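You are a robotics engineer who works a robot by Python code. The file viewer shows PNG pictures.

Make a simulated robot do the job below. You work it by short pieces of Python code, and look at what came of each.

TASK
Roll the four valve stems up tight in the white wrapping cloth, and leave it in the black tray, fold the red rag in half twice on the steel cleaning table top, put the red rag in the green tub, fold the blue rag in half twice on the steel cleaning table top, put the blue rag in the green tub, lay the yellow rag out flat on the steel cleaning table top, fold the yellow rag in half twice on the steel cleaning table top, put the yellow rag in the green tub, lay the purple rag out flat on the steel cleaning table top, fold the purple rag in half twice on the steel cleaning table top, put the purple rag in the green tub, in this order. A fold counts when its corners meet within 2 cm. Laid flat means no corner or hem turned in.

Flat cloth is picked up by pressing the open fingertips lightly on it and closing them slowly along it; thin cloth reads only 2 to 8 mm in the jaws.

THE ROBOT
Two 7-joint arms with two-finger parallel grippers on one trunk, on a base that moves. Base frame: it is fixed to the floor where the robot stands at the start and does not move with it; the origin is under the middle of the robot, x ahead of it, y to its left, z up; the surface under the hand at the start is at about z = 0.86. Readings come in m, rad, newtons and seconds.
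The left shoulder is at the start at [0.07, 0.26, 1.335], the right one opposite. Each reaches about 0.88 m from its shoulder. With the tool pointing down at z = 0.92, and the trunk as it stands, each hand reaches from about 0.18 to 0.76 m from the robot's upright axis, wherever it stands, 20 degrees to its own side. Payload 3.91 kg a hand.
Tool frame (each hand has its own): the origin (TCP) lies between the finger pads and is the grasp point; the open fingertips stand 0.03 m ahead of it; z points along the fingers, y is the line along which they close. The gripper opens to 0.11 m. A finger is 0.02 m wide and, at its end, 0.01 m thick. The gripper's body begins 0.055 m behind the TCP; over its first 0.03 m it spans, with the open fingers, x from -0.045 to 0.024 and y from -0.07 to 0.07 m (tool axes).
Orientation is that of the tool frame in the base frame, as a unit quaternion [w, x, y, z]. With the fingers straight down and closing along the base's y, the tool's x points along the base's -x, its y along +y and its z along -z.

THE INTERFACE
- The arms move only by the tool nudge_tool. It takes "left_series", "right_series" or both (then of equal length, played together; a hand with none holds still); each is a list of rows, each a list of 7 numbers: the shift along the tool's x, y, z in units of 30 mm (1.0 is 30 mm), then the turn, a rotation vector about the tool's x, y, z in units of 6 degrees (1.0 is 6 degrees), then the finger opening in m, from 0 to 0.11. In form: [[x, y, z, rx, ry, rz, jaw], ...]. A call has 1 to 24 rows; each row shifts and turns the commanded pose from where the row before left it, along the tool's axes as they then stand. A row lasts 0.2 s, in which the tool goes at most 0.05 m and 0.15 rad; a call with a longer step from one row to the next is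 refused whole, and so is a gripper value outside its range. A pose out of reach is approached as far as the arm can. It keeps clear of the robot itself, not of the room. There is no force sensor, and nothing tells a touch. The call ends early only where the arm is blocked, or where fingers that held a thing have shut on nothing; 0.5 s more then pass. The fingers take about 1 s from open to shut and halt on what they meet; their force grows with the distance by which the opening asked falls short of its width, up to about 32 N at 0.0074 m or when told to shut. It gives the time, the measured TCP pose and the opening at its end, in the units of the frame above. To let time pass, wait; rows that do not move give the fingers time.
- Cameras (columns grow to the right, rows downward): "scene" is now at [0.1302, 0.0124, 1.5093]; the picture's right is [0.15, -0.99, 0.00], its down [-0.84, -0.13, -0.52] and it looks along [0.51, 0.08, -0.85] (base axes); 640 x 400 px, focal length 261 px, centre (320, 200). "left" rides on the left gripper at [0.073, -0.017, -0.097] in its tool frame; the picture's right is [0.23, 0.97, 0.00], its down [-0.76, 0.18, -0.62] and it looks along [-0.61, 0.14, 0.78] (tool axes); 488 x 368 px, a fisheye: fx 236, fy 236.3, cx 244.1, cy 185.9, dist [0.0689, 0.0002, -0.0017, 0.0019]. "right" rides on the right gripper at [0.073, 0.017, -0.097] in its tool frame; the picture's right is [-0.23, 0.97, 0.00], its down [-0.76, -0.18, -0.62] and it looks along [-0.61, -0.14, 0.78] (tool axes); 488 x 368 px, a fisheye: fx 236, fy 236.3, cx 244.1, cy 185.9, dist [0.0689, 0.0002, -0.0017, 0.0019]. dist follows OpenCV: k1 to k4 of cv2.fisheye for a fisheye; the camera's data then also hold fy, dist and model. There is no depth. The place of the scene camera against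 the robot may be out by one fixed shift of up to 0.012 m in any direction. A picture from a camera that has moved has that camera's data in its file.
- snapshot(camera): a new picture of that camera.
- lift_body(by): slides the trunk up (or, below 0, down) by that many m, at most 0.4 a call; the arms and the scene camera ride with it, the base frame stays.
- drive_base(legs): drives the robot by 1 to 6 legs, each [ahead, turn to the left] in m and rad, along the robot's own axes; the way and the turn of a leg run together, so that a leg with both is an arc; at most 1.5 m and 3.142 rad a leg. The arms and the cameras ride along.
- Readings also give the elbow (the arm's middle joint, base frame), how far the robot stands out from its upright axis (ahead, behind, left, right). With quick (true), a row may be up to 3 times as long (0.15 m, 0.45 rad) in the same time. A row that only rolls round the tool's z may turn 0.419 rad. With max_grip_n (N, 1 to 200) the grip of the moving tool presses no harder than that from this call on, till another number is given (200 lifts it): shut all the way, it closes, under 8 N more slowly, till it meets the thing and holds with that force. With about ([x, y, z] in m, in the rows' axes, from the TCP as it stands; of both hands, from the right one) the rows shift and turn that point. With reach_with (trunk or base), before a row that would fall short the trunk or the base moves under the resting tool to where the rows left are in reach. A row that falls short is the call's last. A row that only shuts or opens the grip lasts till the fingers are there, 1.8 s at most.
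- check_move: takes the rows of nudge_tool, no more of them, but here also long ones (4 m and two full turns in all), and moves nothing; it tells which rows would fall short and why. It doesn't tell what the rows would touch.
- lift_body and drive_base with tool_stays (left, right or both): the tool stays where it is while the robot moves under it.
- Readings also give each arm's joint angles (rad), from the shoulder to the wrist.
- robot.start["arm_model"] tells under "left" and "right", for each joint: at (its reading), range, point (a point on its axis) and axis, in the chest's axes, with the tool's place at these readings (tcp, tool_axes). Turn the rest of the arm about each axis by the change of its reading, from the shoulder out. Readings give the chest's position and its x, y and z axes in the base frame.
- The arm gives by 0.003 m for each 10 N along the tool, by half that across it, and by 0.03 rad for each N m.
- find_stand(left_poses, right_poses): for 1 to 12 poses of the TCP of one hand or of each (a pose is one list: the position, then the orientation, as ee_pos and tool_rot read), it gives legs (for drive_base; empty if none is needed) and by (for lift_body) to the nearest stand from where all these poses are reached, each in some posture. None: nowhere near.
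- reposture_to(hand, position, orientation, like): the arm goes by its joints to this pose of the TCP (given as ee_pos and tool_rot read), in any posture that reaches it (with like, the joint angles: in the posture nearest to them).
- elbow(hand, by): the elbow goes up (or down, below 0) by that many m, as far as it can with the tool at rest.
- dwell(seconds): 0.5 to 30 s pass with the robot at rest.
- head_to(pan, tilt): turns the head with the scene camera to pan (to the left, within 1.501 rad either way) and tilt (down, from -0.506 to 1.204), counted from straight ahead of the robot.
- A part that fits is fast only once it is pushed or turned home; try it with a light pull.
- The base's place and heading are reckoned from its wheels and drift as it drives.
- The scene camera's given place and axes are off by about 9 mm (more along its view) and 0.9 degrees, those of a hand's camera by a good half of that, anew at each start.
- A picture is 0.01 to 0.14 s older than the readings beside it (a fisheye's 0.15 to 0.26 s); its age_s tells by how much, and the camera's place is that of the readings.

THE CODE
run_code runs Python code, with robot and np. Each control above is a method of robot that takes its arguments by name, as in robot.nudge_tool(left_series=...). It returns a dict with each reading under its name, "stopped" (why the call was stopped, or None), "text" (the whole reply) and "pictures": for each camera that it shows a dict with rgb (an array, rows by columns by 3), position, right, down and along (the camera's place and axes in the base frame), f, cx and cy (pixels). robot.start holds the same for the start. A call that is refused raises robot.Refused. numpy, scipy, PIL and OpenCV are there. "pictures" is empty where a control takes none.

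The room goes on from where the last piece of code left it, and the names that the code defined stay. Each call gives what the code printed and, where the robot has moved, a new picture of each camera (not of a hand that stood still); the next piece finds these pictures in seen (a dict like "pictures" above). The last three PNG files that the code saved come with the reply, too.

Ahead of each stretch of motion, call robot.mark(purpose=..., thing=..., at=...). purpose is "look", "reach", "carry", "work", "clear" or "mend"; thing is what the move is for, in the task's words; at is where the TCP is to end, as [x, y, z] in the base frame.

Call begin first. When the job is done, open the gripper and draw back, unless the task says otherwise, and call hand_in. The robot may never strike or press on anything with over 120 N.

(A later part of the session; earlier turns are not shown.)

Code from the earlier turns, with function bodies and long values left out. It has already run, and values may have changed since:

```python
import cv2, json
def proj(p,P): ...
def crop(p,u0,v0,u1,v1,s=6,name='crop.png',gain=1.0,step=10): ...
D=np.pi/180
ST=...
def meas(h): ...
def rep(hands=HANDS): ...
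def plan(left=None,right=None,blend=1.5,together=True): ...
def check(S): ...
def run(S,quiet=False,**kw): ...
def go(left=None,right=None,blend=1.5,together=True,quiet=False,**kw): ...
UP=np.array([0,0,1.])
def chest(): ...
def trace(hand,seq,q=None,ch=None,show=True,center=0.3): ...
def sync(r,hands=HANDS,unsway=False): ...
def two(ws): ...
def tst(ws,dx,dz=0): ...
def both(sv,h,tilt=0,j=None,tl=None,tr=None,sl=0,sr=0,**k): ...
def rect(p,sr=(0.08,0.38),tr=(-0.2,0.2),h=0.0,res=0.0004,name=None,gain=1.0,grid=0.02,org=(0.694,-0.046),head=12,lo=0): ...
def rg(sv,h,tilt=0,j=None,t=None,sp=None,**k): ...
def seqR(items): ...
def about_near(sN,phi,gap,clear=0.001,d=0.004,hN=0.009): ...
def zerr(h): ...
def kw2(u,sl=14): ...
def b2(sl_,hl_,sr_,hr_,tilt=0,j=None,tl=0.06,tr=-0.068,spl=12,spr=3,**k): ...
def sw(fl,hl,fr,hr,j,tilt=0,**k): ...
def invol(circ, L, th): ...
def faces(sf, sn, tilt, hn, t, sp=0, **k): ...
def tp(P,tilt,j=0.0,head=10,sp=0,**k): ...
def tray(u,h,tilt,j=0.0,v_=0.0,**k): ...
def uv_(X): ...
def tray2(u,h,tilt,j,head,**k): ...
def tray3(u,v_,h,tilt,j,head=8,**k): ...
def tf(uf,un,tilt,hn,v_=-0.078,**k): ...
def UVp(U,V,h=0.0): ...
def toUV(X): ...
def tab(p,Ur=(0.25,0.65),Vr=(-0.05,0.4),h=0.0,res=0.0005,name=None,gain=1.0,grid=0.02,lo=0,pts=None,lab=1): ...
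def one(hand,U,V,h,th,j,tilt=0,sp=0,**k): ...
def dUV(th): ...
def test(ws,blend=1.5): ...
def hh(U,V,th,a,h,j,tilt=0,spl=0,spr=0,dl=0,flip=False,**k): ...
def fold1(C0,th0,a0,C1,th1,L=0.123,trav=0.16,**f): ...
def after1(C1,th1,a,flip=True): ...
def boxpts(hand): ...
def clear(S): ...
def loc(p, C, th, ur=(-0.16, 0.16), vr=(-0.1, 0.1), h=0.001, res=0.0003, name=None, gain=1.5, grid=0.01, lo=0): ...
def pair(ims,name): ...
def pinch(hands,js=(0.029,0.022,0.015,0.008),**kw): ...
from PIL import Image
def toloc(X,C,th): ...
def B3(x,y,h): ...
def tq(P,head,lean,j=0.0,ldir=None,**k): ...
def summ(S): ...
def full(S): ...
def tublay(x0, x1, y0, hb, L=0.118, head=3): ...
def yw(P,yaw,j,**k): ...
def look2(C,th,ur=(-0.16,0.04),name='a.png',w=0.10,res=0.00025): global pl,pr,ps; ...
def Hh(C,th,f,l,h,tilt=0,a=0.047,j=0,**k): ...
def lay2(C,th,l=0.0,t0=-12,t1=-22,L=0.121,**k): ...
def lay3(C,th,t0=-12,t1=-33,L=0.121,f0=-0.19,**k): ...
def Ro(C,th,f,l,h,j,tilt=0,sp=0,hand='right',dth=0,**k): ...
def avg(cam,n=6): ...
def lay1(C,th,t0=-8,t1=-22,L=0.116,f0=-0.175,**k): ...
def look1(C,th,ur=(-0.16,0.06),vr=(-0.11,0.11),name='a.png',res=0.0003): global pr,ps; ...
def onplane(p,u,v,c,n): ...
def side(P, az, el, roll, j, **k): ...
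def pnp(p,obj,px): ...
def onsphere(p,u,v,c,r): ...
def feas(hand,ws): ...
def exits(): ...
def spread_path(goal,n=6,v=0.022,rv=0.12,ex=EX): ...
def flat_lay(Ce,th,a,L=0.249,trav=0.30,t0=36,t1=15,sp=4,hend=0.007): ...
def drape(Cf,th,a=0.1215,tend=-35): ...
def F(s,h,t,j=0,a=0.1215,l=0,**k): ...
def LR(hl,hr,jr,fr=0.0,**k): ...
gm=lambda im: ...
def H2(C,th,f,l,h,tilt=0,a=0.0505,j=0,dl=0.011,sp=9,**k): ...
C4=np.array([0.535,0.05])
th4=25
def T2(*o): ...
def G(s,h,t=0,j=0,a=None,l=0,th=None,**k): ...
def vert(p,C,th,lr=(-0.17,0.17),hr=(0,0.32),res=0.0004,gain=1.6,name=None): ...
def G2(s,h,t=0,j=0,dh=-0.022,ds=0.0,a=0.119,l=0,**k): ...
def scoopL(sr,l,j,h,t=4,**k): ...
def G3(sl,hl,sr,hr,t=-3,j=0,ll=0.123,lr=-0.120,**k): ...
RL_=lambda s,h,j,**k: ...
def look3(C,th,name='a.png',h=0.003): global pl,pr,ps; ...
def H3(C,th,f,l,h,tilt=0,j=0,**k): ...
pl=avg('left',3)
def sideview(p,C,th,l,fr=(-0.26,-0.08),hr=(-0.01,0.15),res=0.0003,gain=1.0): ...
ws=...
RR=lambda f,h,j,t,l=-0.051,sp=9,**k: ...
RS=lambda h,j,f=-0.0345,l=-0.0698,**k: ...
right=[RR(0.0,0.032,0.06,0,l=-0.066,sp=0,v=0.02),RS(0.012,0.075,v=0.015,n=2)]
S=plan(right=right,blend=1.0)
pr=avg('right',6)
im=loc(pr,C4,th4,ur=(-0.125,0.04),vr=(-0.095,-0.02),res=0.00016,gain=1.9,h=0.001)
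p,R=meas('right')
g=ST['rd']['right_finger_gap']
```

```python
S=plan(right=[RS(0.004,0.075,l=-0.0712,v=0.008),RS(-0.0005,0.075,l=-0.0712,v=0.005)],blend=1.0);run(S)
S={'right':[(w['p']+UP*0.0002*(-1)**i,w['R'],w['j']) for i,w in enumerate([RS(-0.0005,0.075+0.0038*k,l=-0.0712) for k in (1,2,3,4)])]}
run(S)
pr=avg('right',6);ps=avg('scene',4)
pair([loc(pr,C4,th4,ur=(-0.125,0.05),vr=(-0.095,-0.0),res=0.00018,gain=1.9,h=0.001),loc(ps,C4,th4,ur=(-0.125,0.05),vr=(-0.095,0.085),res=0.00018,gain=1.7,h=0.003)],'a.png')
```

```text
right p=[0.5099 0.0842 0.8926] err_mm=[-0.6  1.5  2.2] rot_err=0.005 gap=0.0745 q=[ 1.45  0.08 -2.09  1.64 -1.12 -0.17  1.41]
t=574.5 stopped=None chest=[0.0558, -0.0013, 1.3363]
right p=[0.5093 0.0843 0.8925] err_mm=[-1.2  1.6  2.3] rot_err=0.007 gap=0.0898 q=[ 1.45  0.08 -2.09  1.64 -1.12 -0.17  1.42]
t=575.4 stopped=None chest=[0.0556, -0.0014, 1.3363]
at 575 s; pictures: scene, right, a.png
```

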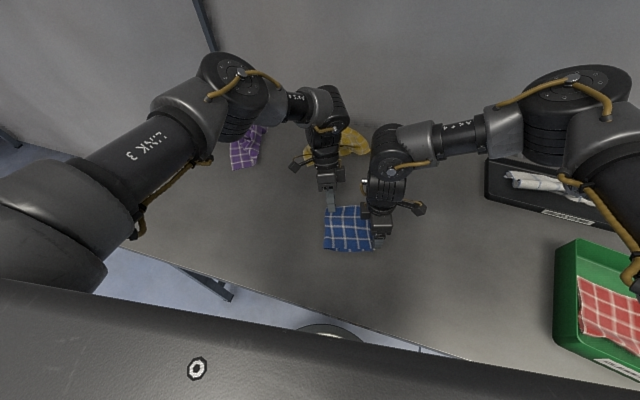

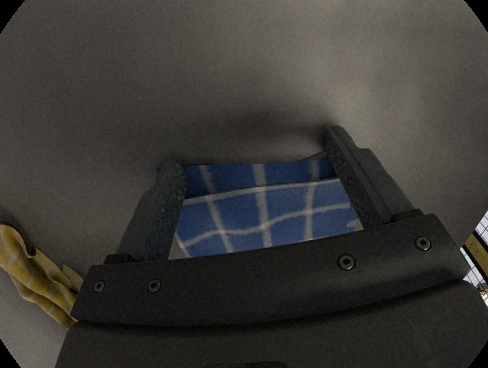

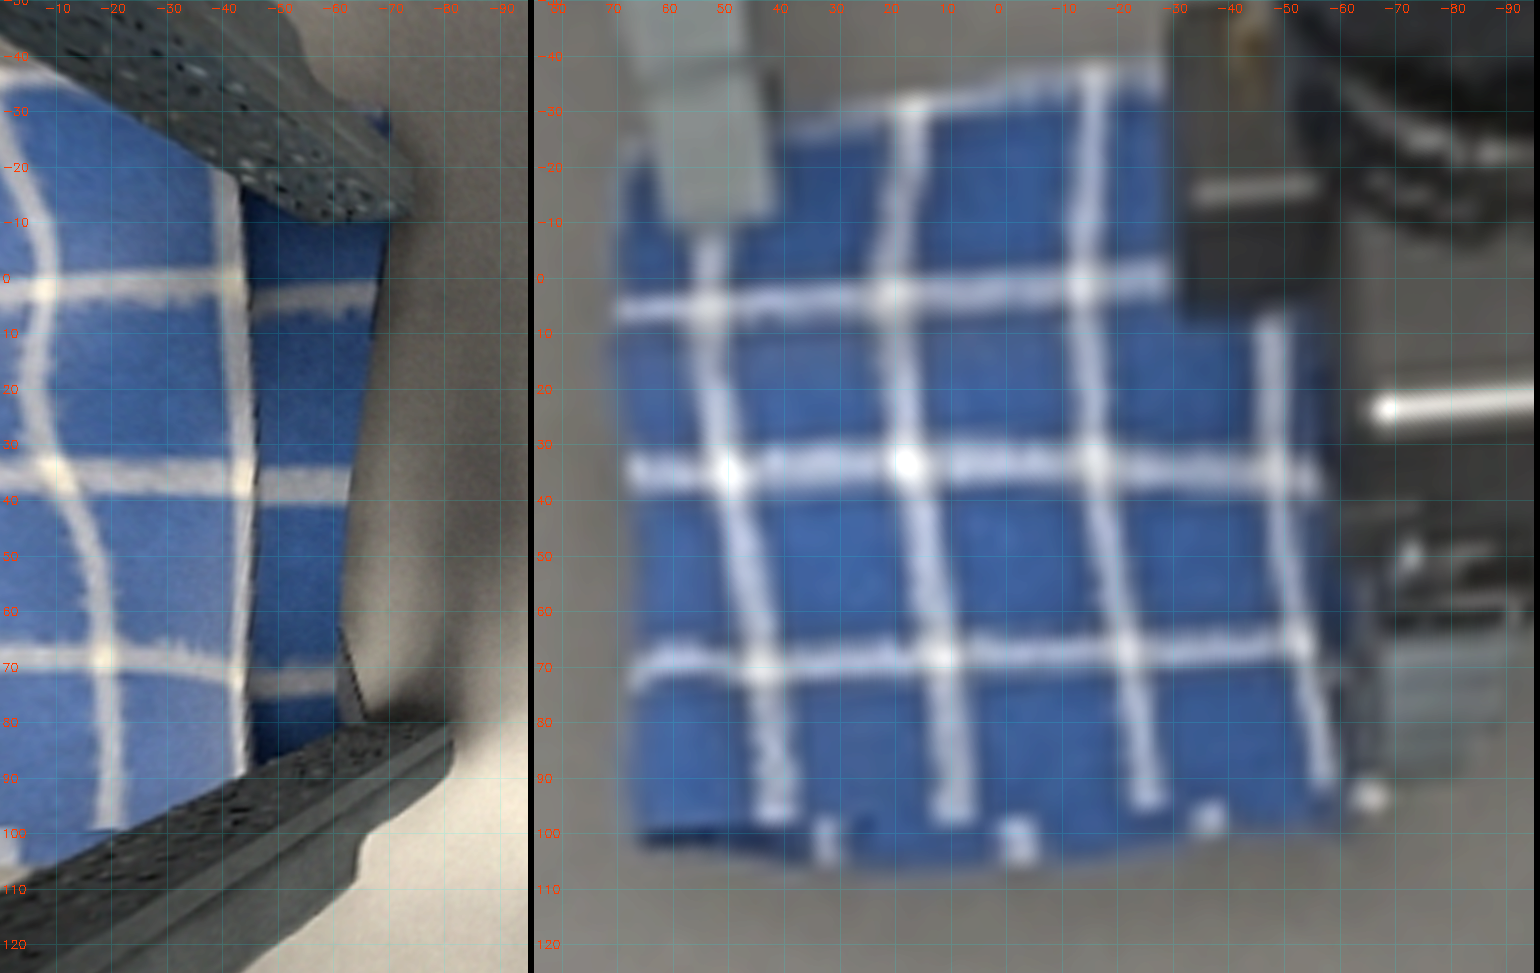

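```python
robot.mark(purpose='clear',thing='blue rag',at=list(Ro(C4,th4,0.03,-0.03,0.05,0.04)['p']))
LL_=lambda f,h,j,t,l=0.051,sp=9,**k:Ro(C4,th4,f,l,h,j,tilt=t,sp=sp,hand='left',**k)
left=[LL_(0.009,0.016,0.016,-31,n=2.5),LL_(0.024,0.042,0.022,-27,l=0.056,v=0.015),LL_(0.035,0.075,0.03,-8,l=0.13,sp=6,v=0.03)]
right=[RS(0.008,0.089,l=-0.073,n=2),RS(0.035,0.075,l=-0.073,v=0.015),Ro(C4,th4,0.005,-0.045,0.05,0.045,tilt=-8,sp=0,v=0.025)]
S=plan(left,right,blend=1.2);full(S);print(clear(S).min());run(S)
pr=avg('right',6);ps=avg('scene',6);pl=avg('left',4)
pair([loc(pl,C4,th4,ur=(-0.135,0.055),vr=(0.0,0.085),res=0.00022,gain=1.9,h=0.003),loc(pr,C4,th4,ur=(-0.135,0.055),vr=(-0.09,0.02),res=0.00022,gain=1.9,h=0.003),loc(ps,C4,th4,ur=(-0.135,0.055),vr=(-0.09,0.085),res=0.00022,gain=1.7,h=0.003)],'a.png')
Image.fromarray(gm(crop(pr,220,50,440,250,s=5,name=None,step=20))).save('h.png')
```

```text
left 9 min [ 1.43 -0.07 -2.28  0.91 -1.06  0.18  1.22] max [ 1.59  0.29 -2.02  1.56 -0.96  0.85  1.36] step 0.20 err 0.0000
right 9 min [ 1.44  0.02 -2.09  1.41 -1.13 -0.18  1.32] max [ 1.55  0.09 -2.07  1.7  -1.1   0.2   1.46] step 0.11 err 0.0000
every row is in reach
0.034
left p=[0.4938 0.2976 0.9655] err_mm=[ 1.7  0.3 -0. ] rot_err=0.005 gap=0.0286 q=[ 1.61  0.28 -2.07  1.56 -1.    0.2   1.38]
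right p=[0.5395 0.1245 0.9405] err_mm=[-0.7  1.3 -0.2] rot_err=0.003 gap=0.0449 q=[ 1.53  0.03 -2.02  1.4  -1.16  0.17  1.3 ]
t=577.7 stopped=None chest=[0.0566, -0.0012, 1.3361]
at 578 s; pictures: scene, right, left, a.png, h.png
```

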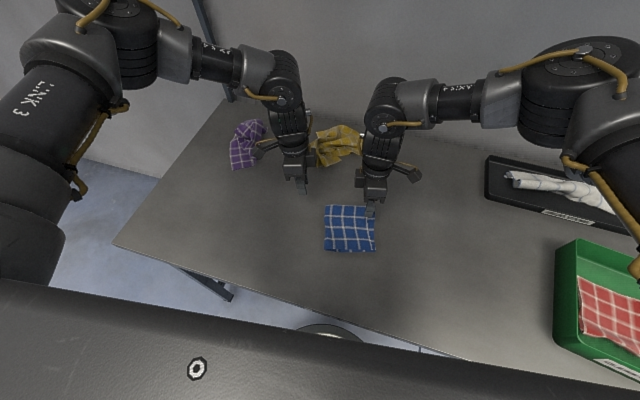

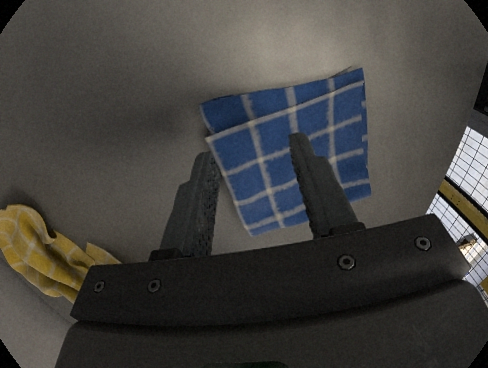

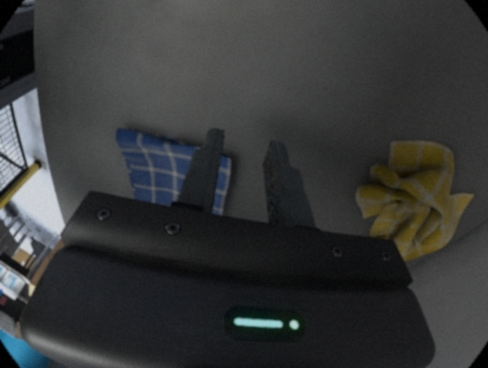

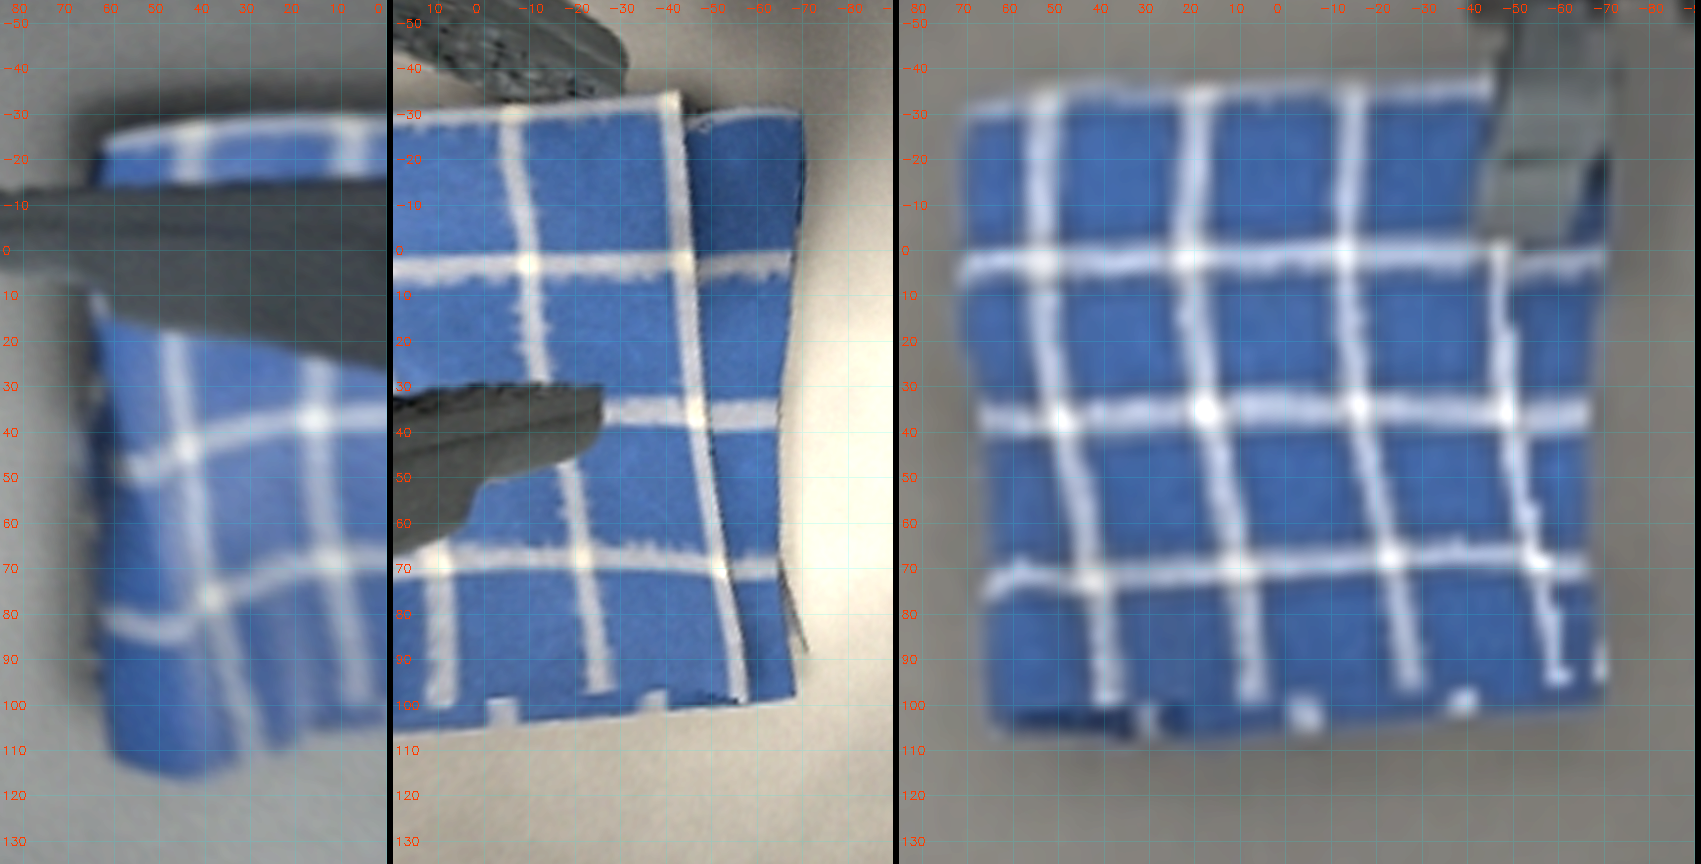

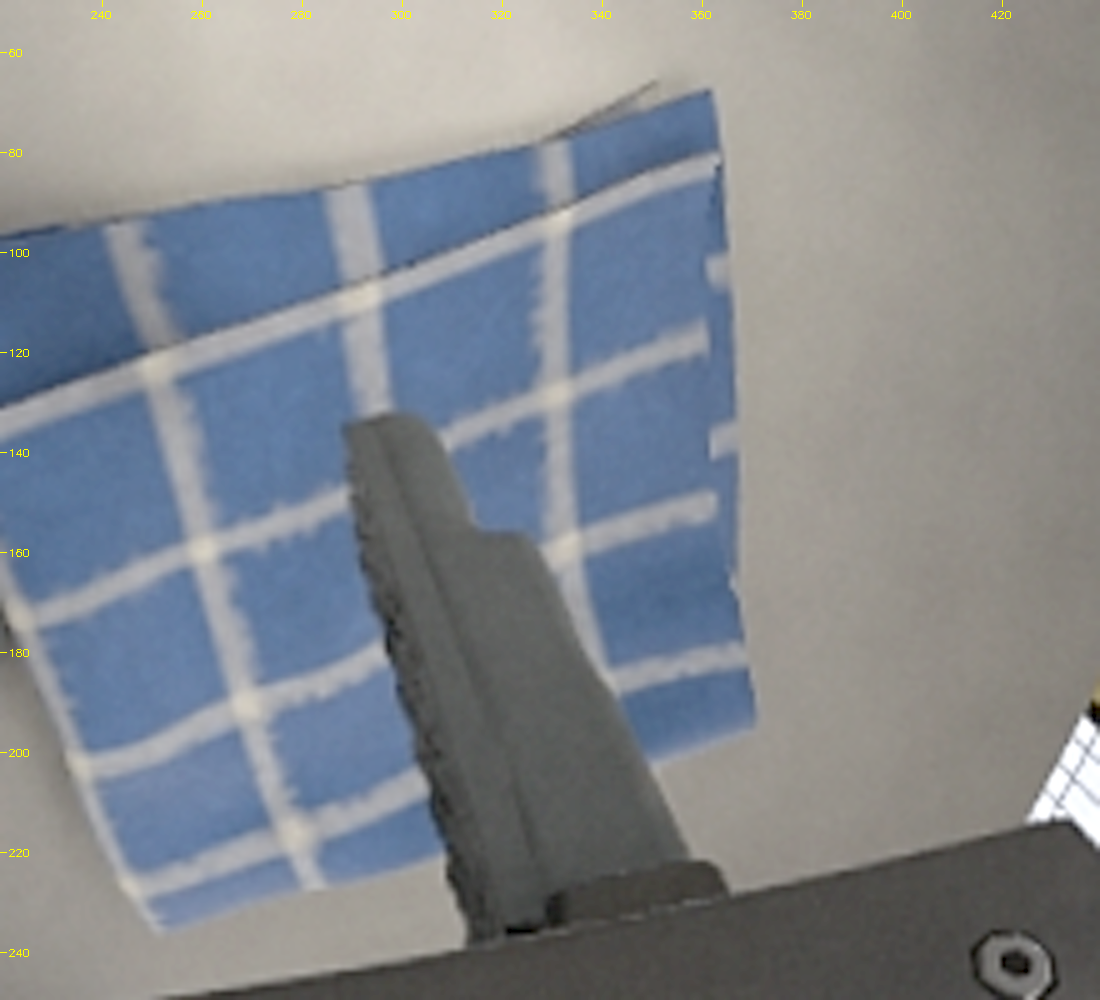

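```python
print('crest',T2((pr,224.5,182),(ps,*proj(ps,UVp(*(C4+0.036*dUV(th4)-0.014*dUV(th4+90)),0.003)))))
for l_ in (0.0,-0.01):
  for t in (-20,-25,-30,-35):
    for sp in (0,6):
        w=Ro(C4,th4,0.026,l_,0.010,0.02,tilt=t,sp=sp,dth=1);S=plan(right=[w]);o=trace('right',S['right'],show=False)
        print(l_,t,sp,np.round(o[-1],2),check(S)[:40].replace('\n',' '))
```

```text
crest (array([0.5646, 0.0452, 0.0207]), [np.float64(0.0022), np.float64(0.0022)])
0.0 -20 0 [ 1.46 -0.32 -2.46  0.78 -0.98  0.8   1.15  0.15  0.  ] every row is in reach
0.0 -20 6 [ 1.44 -0.21 -2.29  0.84 -1.01  0.69  1.1   0.12  0.  ] every row is in reach
0.0 -25 0 [ 1.39 -0.38 -2.55  0.58 -1.08  0.97  1.01  0.2   0.01] right hand would fall short: row 4 (row 
0.0 -25 6 [ 1.44 -0.29 -2.53  0.75 -0.83  0.97  1.21  0.17  0.  ] every row is in reach
0.0 -30 0 [ 1.38 -0.38 -2.55  0.55 -1.12  1.03  0.96  0.01  0.03] right hand would fall short: row 4, 5 (r
0.0 -30 6 [ 1.43 -0.3  -2.55  0.7  -0.83  1.09  1.21  0.18  0.03] right hand would fall short: row 5 (row 
0.0 -35 0 [ 1.37 -0.38 -2.55  0.53 -1.16  1.07  0.92  0.02  0.05] right hand would fall short: row 4, 5 (r
0.0 -35 6 [ 1.41 -0.3  -2.55  0.67 -0.84  1.18  1.21  0.3   0.05] right hand would fall short: row 4, 5 (r
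-0.01 -20 0 [ 1.46 -0.29 -2.43  0.8  -1.01  0.76  1.12  0.14  0.  ] every row is in reach
-0.01 -20 6 [ 1.44 -0.18 -2.27  0.86 -1.03  0.67  1.08  0.11  0.  ] every row is in reach
-0.01 -25 0 [ 1.37 -0.38 -2.55  0.53 -1.13  0.98  0.94  0.26  0.01] right hand would fall short: row 4 (row 
-0.01 -25 6 [ 1.45 -0.27 -2.51  0.76 -0.86  0.95  1.17  0.17  0.  ] every row is in reach
-0.01 -30 0 [ 1.36 -0.38 -2.55  0.5  -1.18  1.03  0.89  0.01  0.03] right hand would fall short: row 4, 5 (r
-0.01 -30 6 [ 1.44 -0.28 -2.55  0.73 -0.82  1.07  1.21  0.21  0.02] right hand would fall short: row 5 (row 
-0.01 -35 0 [ 1.35 -0.38 -2.55  0.49 -1.21  1.07  0.86  0.01  0.05] right hand would fall short: row 4, 5 (r
-0.01 -35 6 [ 1.45 -0.25 -2.55  0.78 -0.72  1.15  1.32  0.3   0.06] right hand would fall short: row 4, 5 (r
at 578 s; pictures: scene
```

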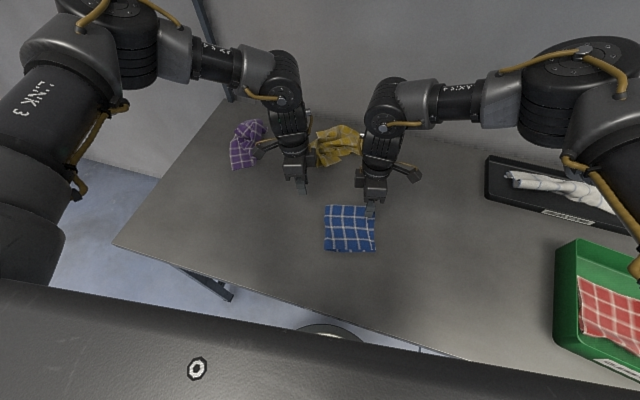

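```python
def WG(ff,hf,j,t=-20,l=0.002,**k):
    return Ro(C4,th4,ff-j/2*np.cos(t*D),l,hf+j/2*np.sin(-t*D),j,tilt=t,sp=1,dth=2,**k)
right=[WG(0.041,0.028,0.036,t=-18,l=-0.004,v=0.022),WG(0.037,0.010,0.034,v=0.012),WG(0.033,0.0028,0.032,v=0.007),WG(0.026,0.0028,0.025,v=0.005)]
S=plan(right=right,blend=1.0);full(S);print(clear(S).min())
robot.mark(purpose='reach',thing='blue rag',at=list(right[-1]['p']))
run(S)
q0=avg('right',3)
S={'right':[(w['p'],w['R'],w['j']) for w in [WG(0.0255,0.0028,0.02),WG(0.025,0.003,0.015)]]}
run(S)
q1=avg('right',4);pl=avg('left',3)
pair([gm(crop(q0,170,70,330,230,s=4,name=None)),gm(crop(q1,170,70,330,230,s=4,name=None))],'a.png')
```

```text
right 7 min [ 1.45 -0.29 -2.39  0.83 -1.12  0.26  1.11] max [ 1.54 -0.01 -2.08  1.32 -1.02  0.74  1.28] step 0.20 err 0.0000
every row is in reach
0.046
right p=[0.5341 0.1732 0.8961] err_mm=[-0.3  1.  -0.2] rot_err=0.002 gap=0.0252 q=[ 1.4  -0.28 -2.23  0.73 -1.2   0.62  0.96]
t=579.5 stopped=None chest=[0.0564, -0.0013, 1.3361]
right p=[0.5369 0.1753 0.8948] err_mm=[-0.8  1.6  0. ] rot_err=0.002 gap=0.0150 q=[ 1.39 -0.3  -2.27  0.69 -1.2   0.66  0.95]
t=580.4 stopped=None chest=[0.0563, -0.001, 1.3361]
at 580 s; pictures: scene, right, a.png
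```

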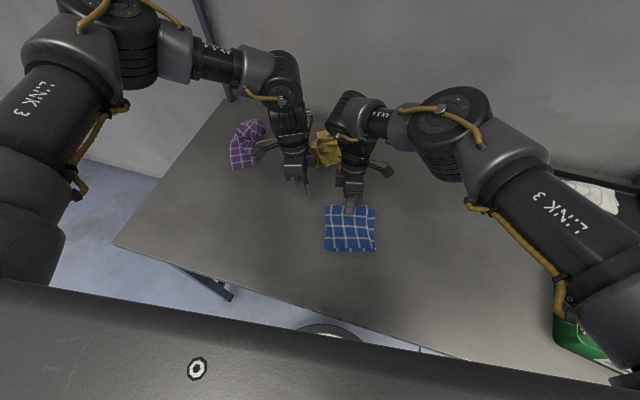

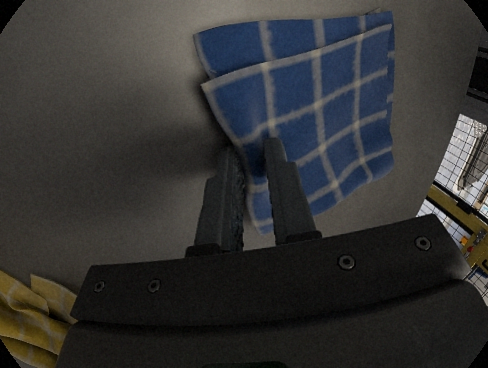

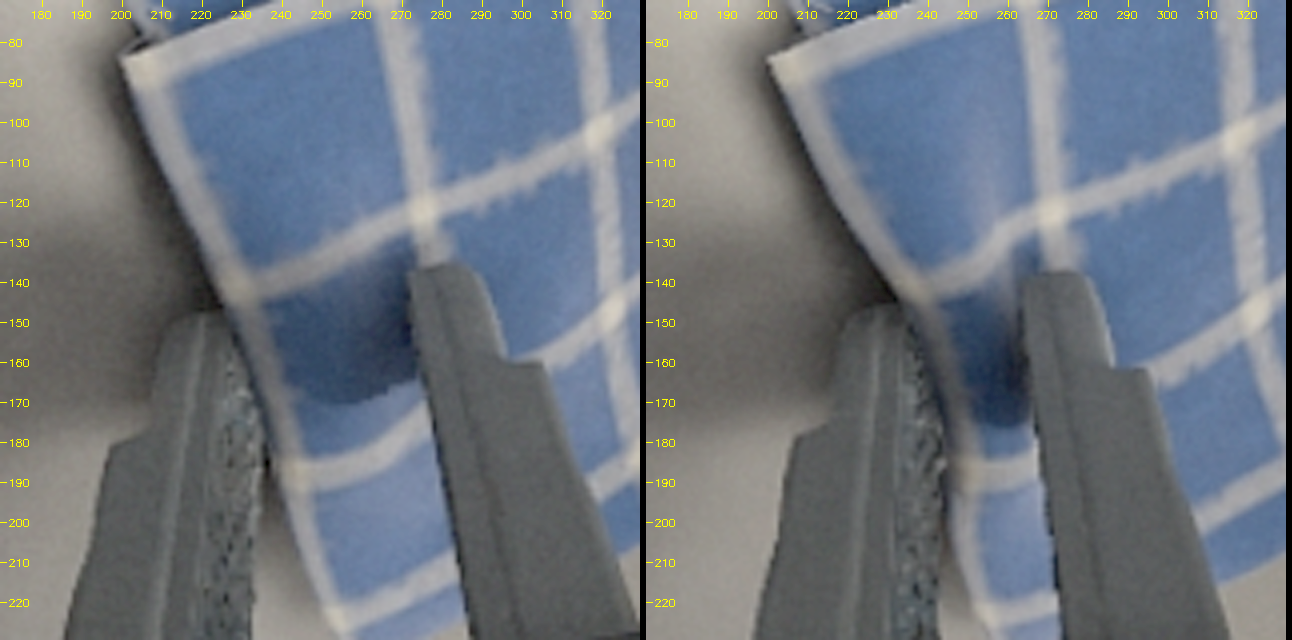

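```python
S={'right':[(w['p'],w['R'],w['j']) for w in [WG(0.0245,0.0035,0.010),WG(0.024,0.0045,0.005)]]+[(WG(0.024,0.005,0.005)['p'],WG(0.024,0.005,0.005)['R'],0.0)]}
run(S);pinch(['right'],js=())
robot.mark(purpose='carry',thing='blue rag',at=list(B3(0.53,-0.457,0.04)))
RP=lambda f,h,t,l=0.002,**k:Ro(C4,th4,f,l,h,0,tilt=t,sp=0,dth=2,**k)
go(right=[RP(0.017,0.018,-20,v=0.012),RP(-0.005,0.055,-17,v=0.02)],blend=1.0)
pr=avg('right',5);pl=avg('left',4)
pair([gm(crop(pr,170,10,390,230,s=4,name=None,step=20)),gm(crop(pl,90,100,260,230,s=4,name=None,step=20))],'a.png')
```

```text
right p=[0.5407 0.1763 0.8952] err_mm=[-0.4  1.   0.2] rot_err=0.003 gap=0.0088 q=[ 1.38 -0.32 -2.3   0.65 -1.19  0.7   0.94]
t=582.0 stopped=None chest=[0.0562, -0.001, 1.3361]
right p=[0.5407 0.1763 0.8952] err_mm=[-0.4  1.   0.2] rot_err=0.003 gap=0.0088 q=[ 1.38 -0.32 -2.3   0.65 -1.19  0.7   0.94]
t=582.5 stopped=None chest=[0.0563, -0.001, 1.3361]
right p=[0.5148 0.1652 0.9447] err_mm=[-0.6  1.4  0. ] rot_err=0.006 gap=0.0088 q=[ 1.49 -0.14 -2.01  1.1  -1.27  0.39  1.15]
t=584.2 stopped=None chest=[0.0564, -0.001, 1.3361]
at 584 s; pictures: scene, right, a.png
```

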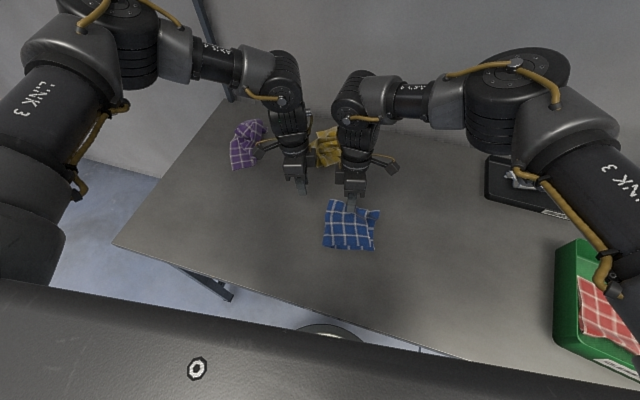

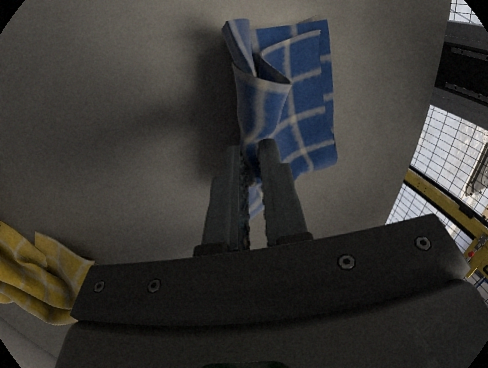

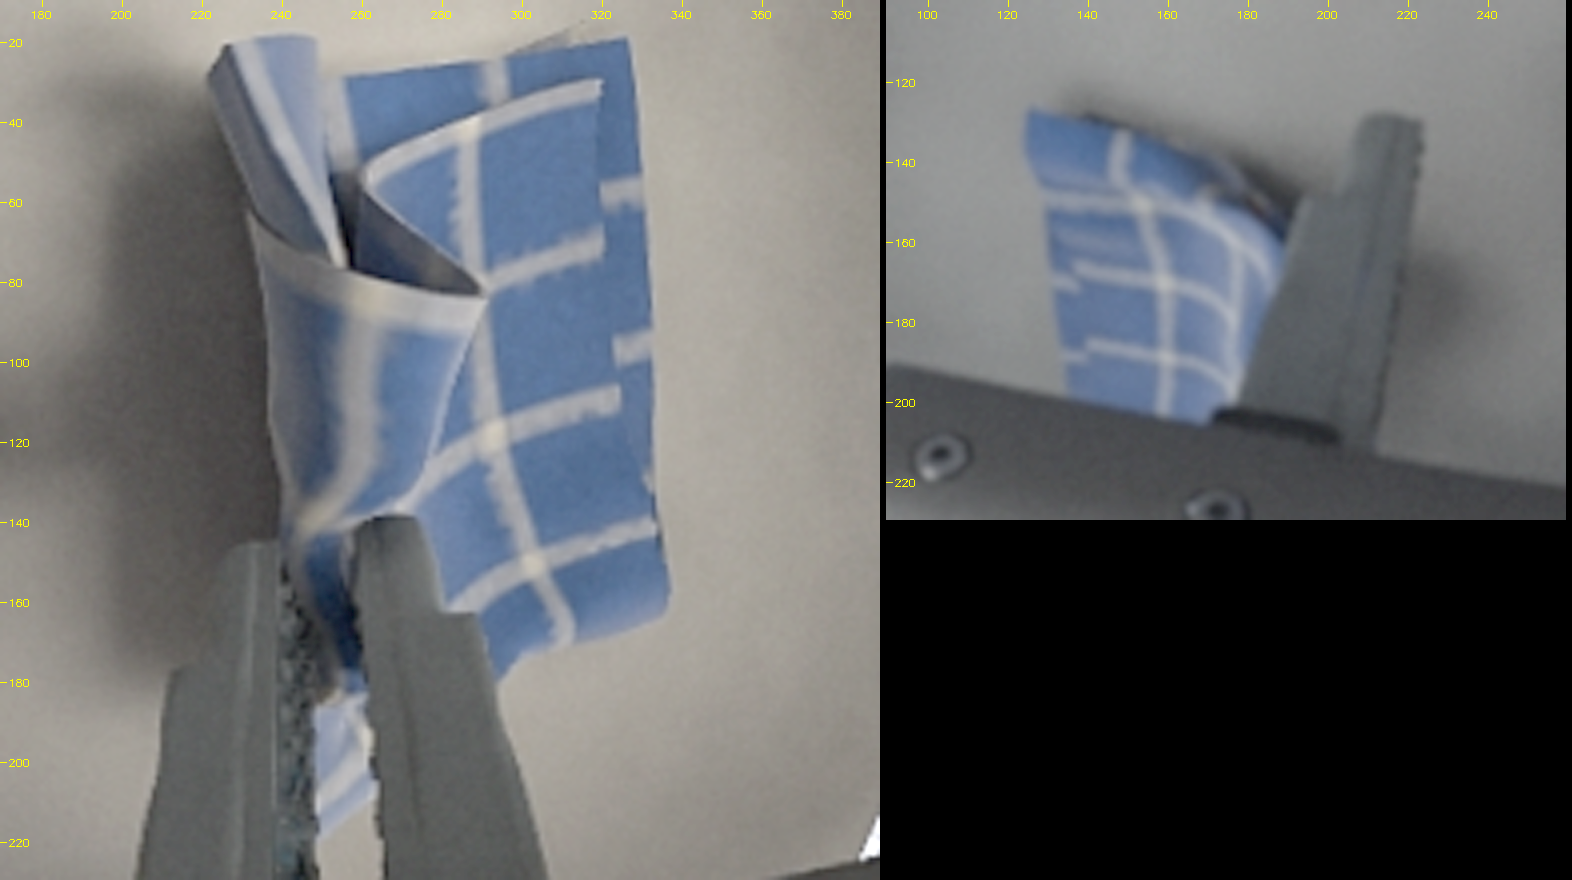

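```python
go(right=[RP(-0.035,0.10,-10,l=-0.005,v=0.022),RP(-0.03,0.15,-3,l=-0.04,v=0.025)],blend=1.2)
pr=avg('right',5);ps=avg('scene',5);pl=avg('left',4)
pair([gm(crop(pr,170,0,340,230,s=4,name=None,step=20)),gm(crop(ps,320,160,440,280,s=7,name=None,step=20))],'a.png')
```

```text
right p=[0.5032 0.1134 1.0411] err_mm=[-0.8  1.5  0.1] rot_err=0.002 gap=0.0088 q=[ 1.74  0.1  -1.93  1.79 -1.2   0.15  1.56]
t=586.1 stopped=None chest=[0.0561, -0.0009, 1.3356]
at 587 s; pictures: scene, right, a.png
```

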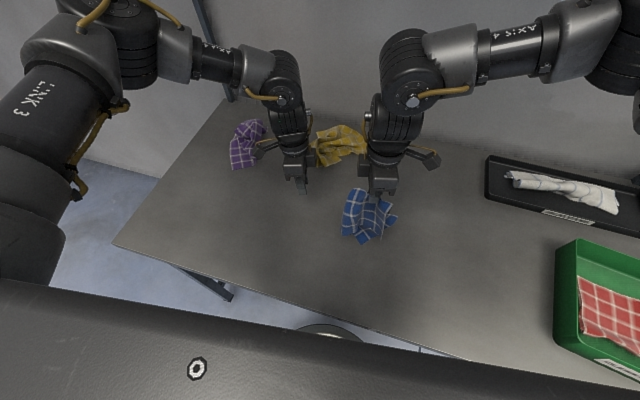

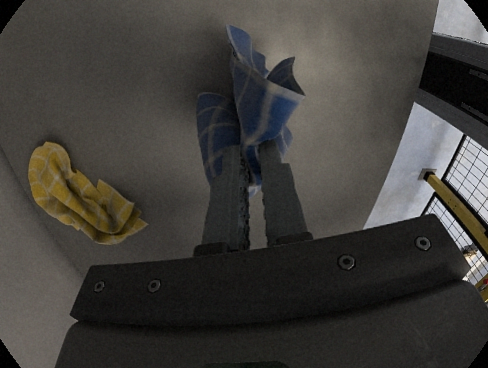

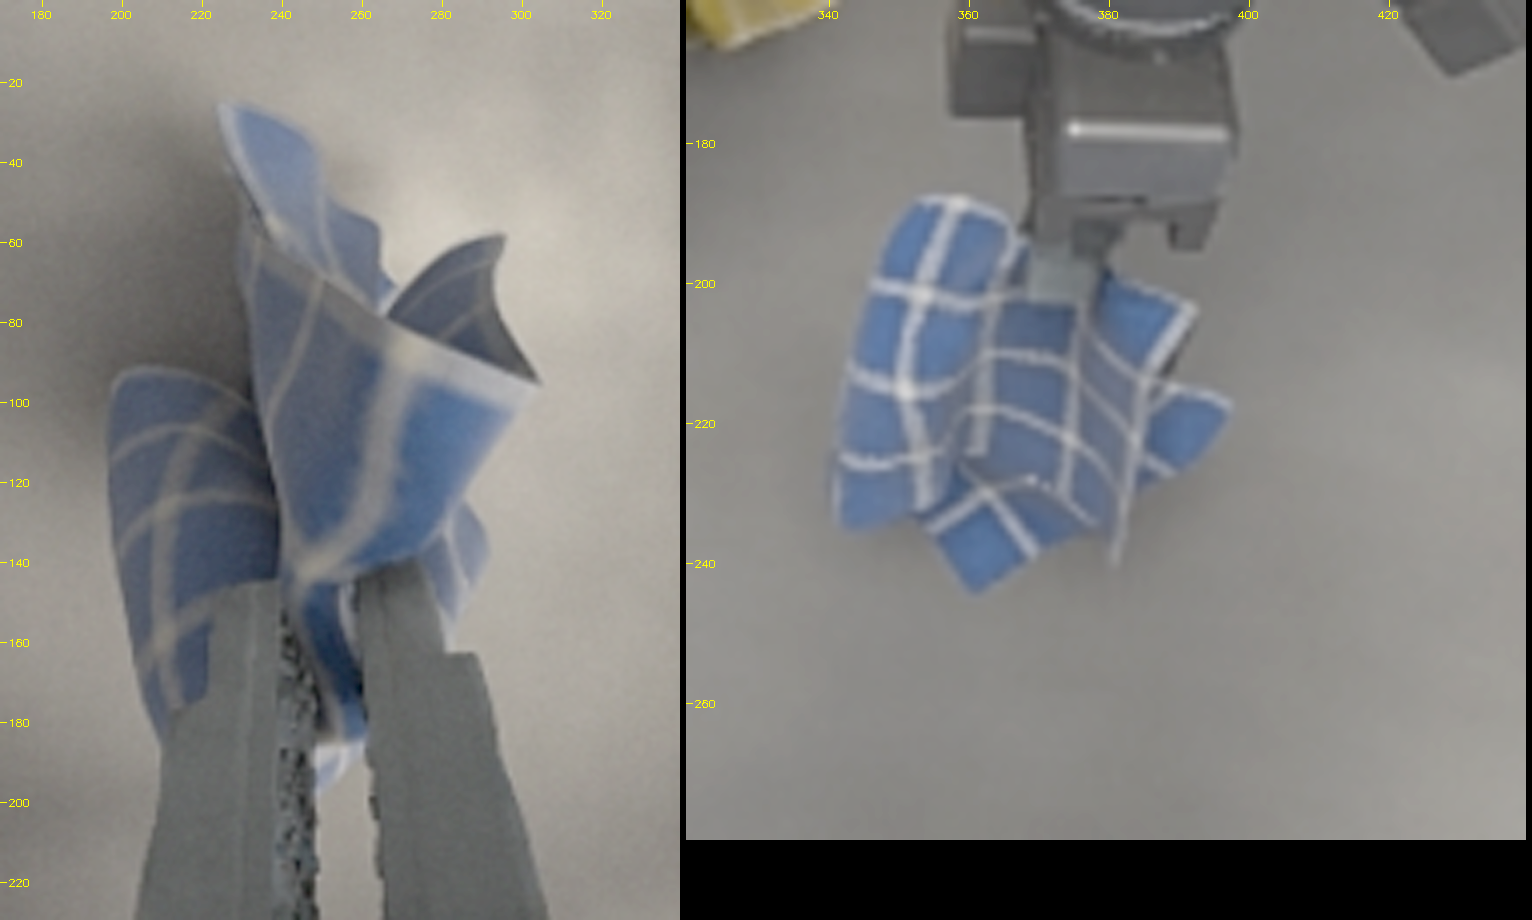

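```python
C5=np.array([0.45,-0.05]);th5=12.0
R5=lambda f,h,t,l=0.0,j=0,sp=0,**k:Ro(C5,th5,f,l,h,j,tilt=t,sp=sp,**k)
right=[R5(0.175,0.175,18,v=0.03),R5(0.145,0.148,22,v=0.015),R5(0.09,0.108,24,v=0.02),R5(0.035,0.055,24,v=0.02),R5(0.0,0.022,20,v=0.014)]
S=plan(right=right,blend=1.3);full(S);print(clear(S).min())
robot.mark(purpose='mend',thing='blue rag',at=list(right[-1]['p']))
run(S)
pr=avg('right',5);ps=avg('scene',5);pl=avg('left',4)
pair([loc(pr,C5,th5,ur=(-0.04,0.18),vr=(-0.11,0.09),res=0.0003,gain=1.9,h=0.003),loc(ps,C5,th5,ur=(-0.04,0.18),vr=(-0.11,0.09),res=0.0003,gain=1.7,h=0.003)],'a.png')
Image.fromarray(gm(crop(pr,60,0,320,240,s=4,name=None,step=20))).save('h.png')
```

```text
right 19 min [ 1.51 -0.09 -2.29  1.81 -1.25 -0.66  1.61] max [ 1.85  0.21 -2.04  2.14 -1.09  0.15  2.4 ] step 0.09 err 0.0000
every row is in reach
0.099
right p=[0.4399 0.0443 0.911 ] err_mm=[-0.6  1.8 -0.2] rot_err=0.005 gap=0.0088 q=[ 1.49 -0.08 -2.26  2.11 -1.28 -0.66  2.4 ]
t=590.8 stopped=None chest=[0.0561, -0.001, 1.3357]
at 591 s; pictures: scene, right, a.png, h.png
```

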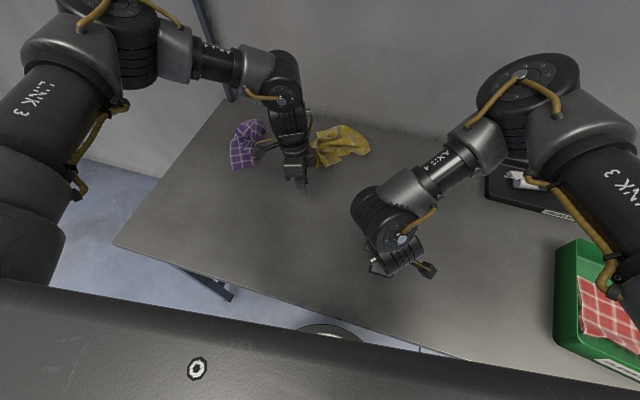

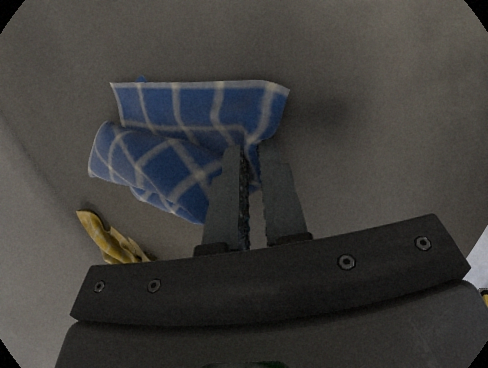

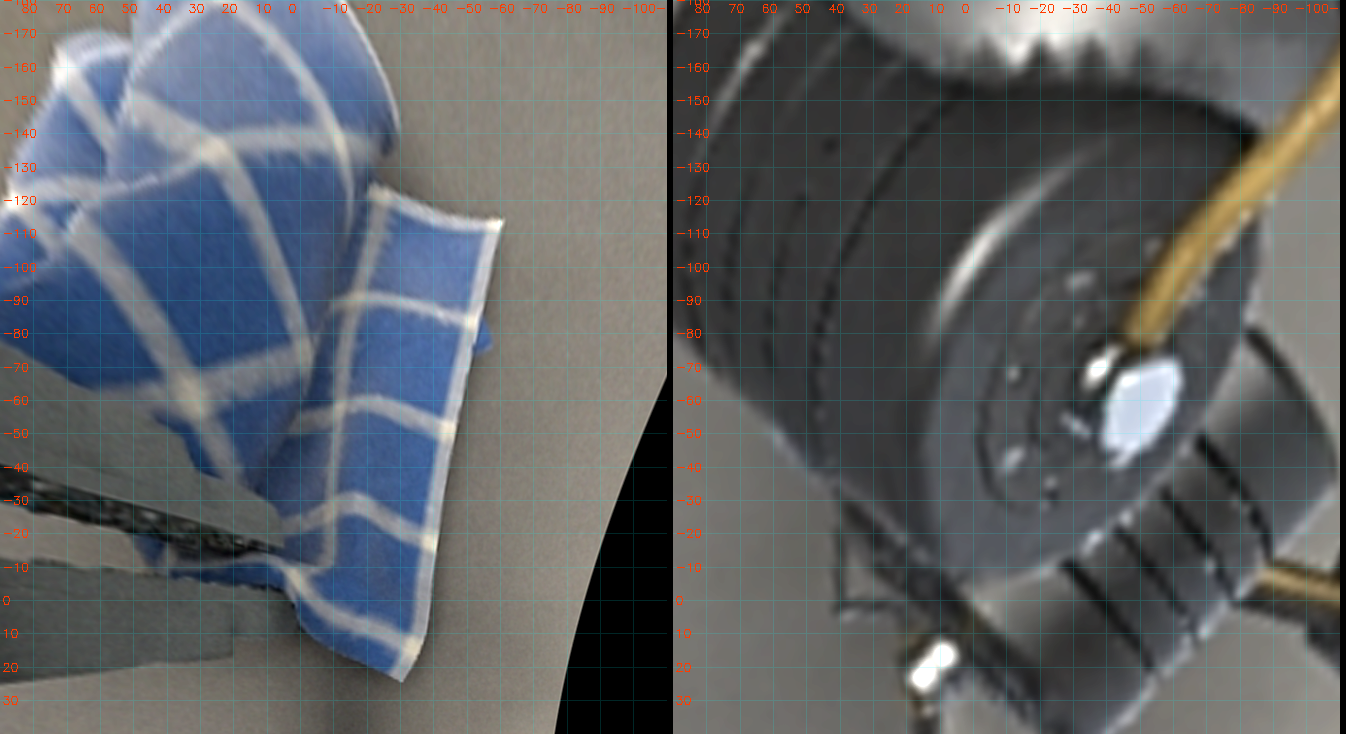

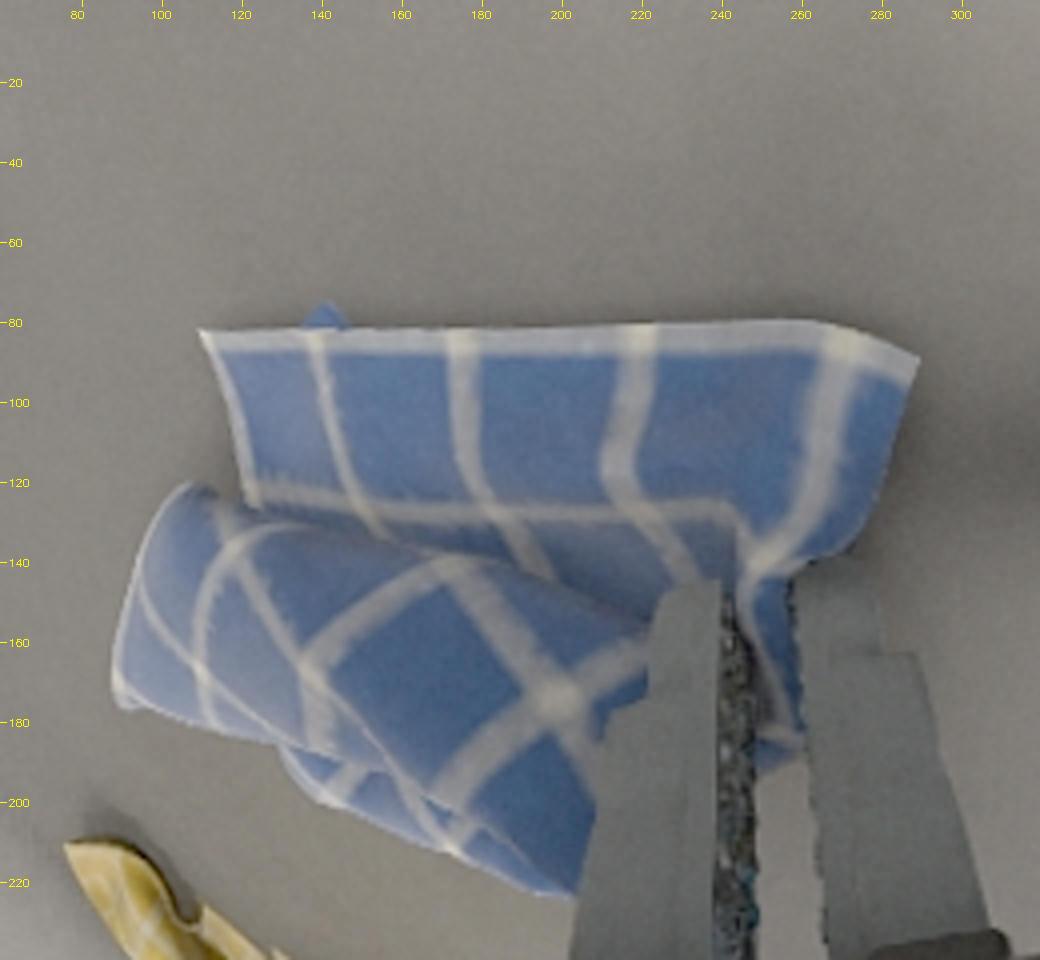

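```python
pl=avg('left',6)
Image.fromarray(gm(crop(pl,60,100,360,260,s=4,name=None,step=20))).save('a.png')
left=[one('left',0.56,0.05,0.08,-30,0.024),one('left',0.555,-0.098,0.04,-88,0.024),one('left',0.555,-0.098,0.0,-88,0.024)]
S=plan(left);print(np.round(trace('left',S['left'],show=False)[-1],3),check(S)[:300])
c,hd_=chest();print(c,hd_)
for dh in (-15,-22,-30):
    o=trace('left',S['left'],ch=(c,hd_+dh),show=False);o2=trace('right',[ST['cmd']['right']+(0,)]*6,ch=(c,hd_+dh),show=False);print(dh,np.round(o[-1],2),np.round(o2[-1],2))
```

```text
[ 1.058 -0.381 -1.283  0.687 -1.43  -0.643 -0.959  0.373  0.041] left hand would fall short: row 14, 15 (row 14: the arm would meet the other arm; short by 0.021 m and 0.14 rad; no clear posture reaches the last pose from here; it does with the tool turned by [0.017, -0.262, 0.0] rad about the base axes; with reach_with the robot looks for a place from which the 
[ 0.0561 -0.001   1.3357] 20.547998247957842
-15 [ 1.39 -0.17 -1.99  1.14 -1.14 -0.01 -0.29  0.05  0.  ] [ 1.45 -0.19 -2.13  1.9  -1.25 -0.6   2.01  0.    0.  ]
-22 [ 1.41 -0.   -2.01  1.33 -1.11 -0.05 -0.15  0.04  0.  ] [ 1.41 -0.25 -2.07  1.79 -1.25 -0.59  1.84  0.    0.  ]
-30 [ 1.43  0.18 -2.03  1.52 -1.08 -0.12 -0.03  0.04  0.  ] [ 1.35 -0.33 -2.    1.67 -1.25 -0.59  1.63  0.    0.  ]
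at 591 s; pictures: scene, a.png
```

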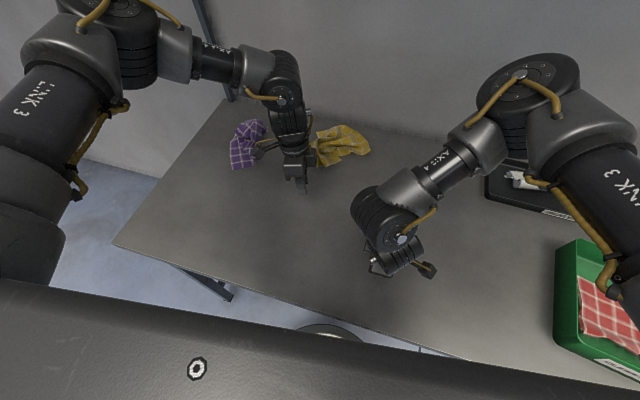

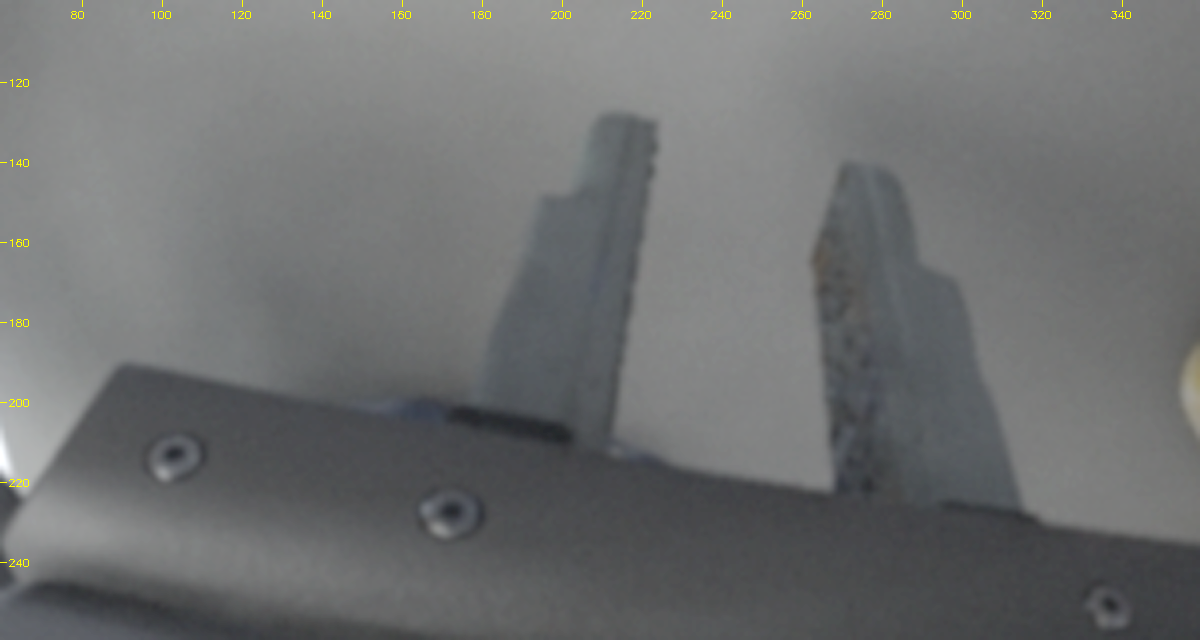

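```python
right=[R5(0.0,0.024,18,j=0.026,n=2.5),R5(-0.012,0.07,6,j=0.026,l=-0.02,v=0.02)]
left=[one('left',0.545,0.17,0.10,-5,0.024,sp=4,v=0.02,n=5)]
S=plan(left,right,together=False,blend=1.2);print(clear(S).min());run(S)
r=robot.drive_base(legs=[[0.0,-0.35]]);sync(r,unsway=True);rep();print(r['robot x, y, heading'])
pl=avg('left',5);pr=avg('right',4);ps=avg('scene',5)
pair([tab(pl,(0.40,0.66),(-0.16,0.08),res=0.0004,gain=1.8,h=0.003),tab(ps,(0.40,0.66),(-0.16,0.08),res=0.0004,gain=1.7,h=0.003)],'a.png')
```

```text
0.144
left p=[0.499  0.2819 0.9907] err_mm=[ 1.1  0.2 -0.2] rot_err=0.003 gap=0.0255 q=[ 1.71  0.22 -2.13  1.66 -0.98  0.13  0.99]
right p=[0.4395 0.0233 0.961 ] err_mm=[-0.4  1.4  0.2] rot_err=0.003 gap=0.0258 q=[ 1.62  0.13 -2.13  2.2  -1.14 -0.36  2.16]
t=592.7 stopped=None chest=[0.0563, -0.0013, 1.3356]
left p=[0.5699 0.11   0.9911] err_mm=[ 0.2 -0.8 -0. ] rot_err=0.001 gap=0.0255 q=[ 1.71  0.22 -2.12  1.66 -0.98  0.13  0.99]
right p=[ 0.4239 -0.1115  0.9604] err_mm=[ 0.2 -0.7 -0.2] rot_err=0.001 gap=0.0258 q=[ 1.62  0.13 -2.13  2.2  -1.14 -0.36  2.17]
t=594.7 stopped=None chest=[0.0564, -0.0022, 1.3356]
[0.0565, -0.0066, 0.006]
at 595 s; pictures: scene, right, left, a.png
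```

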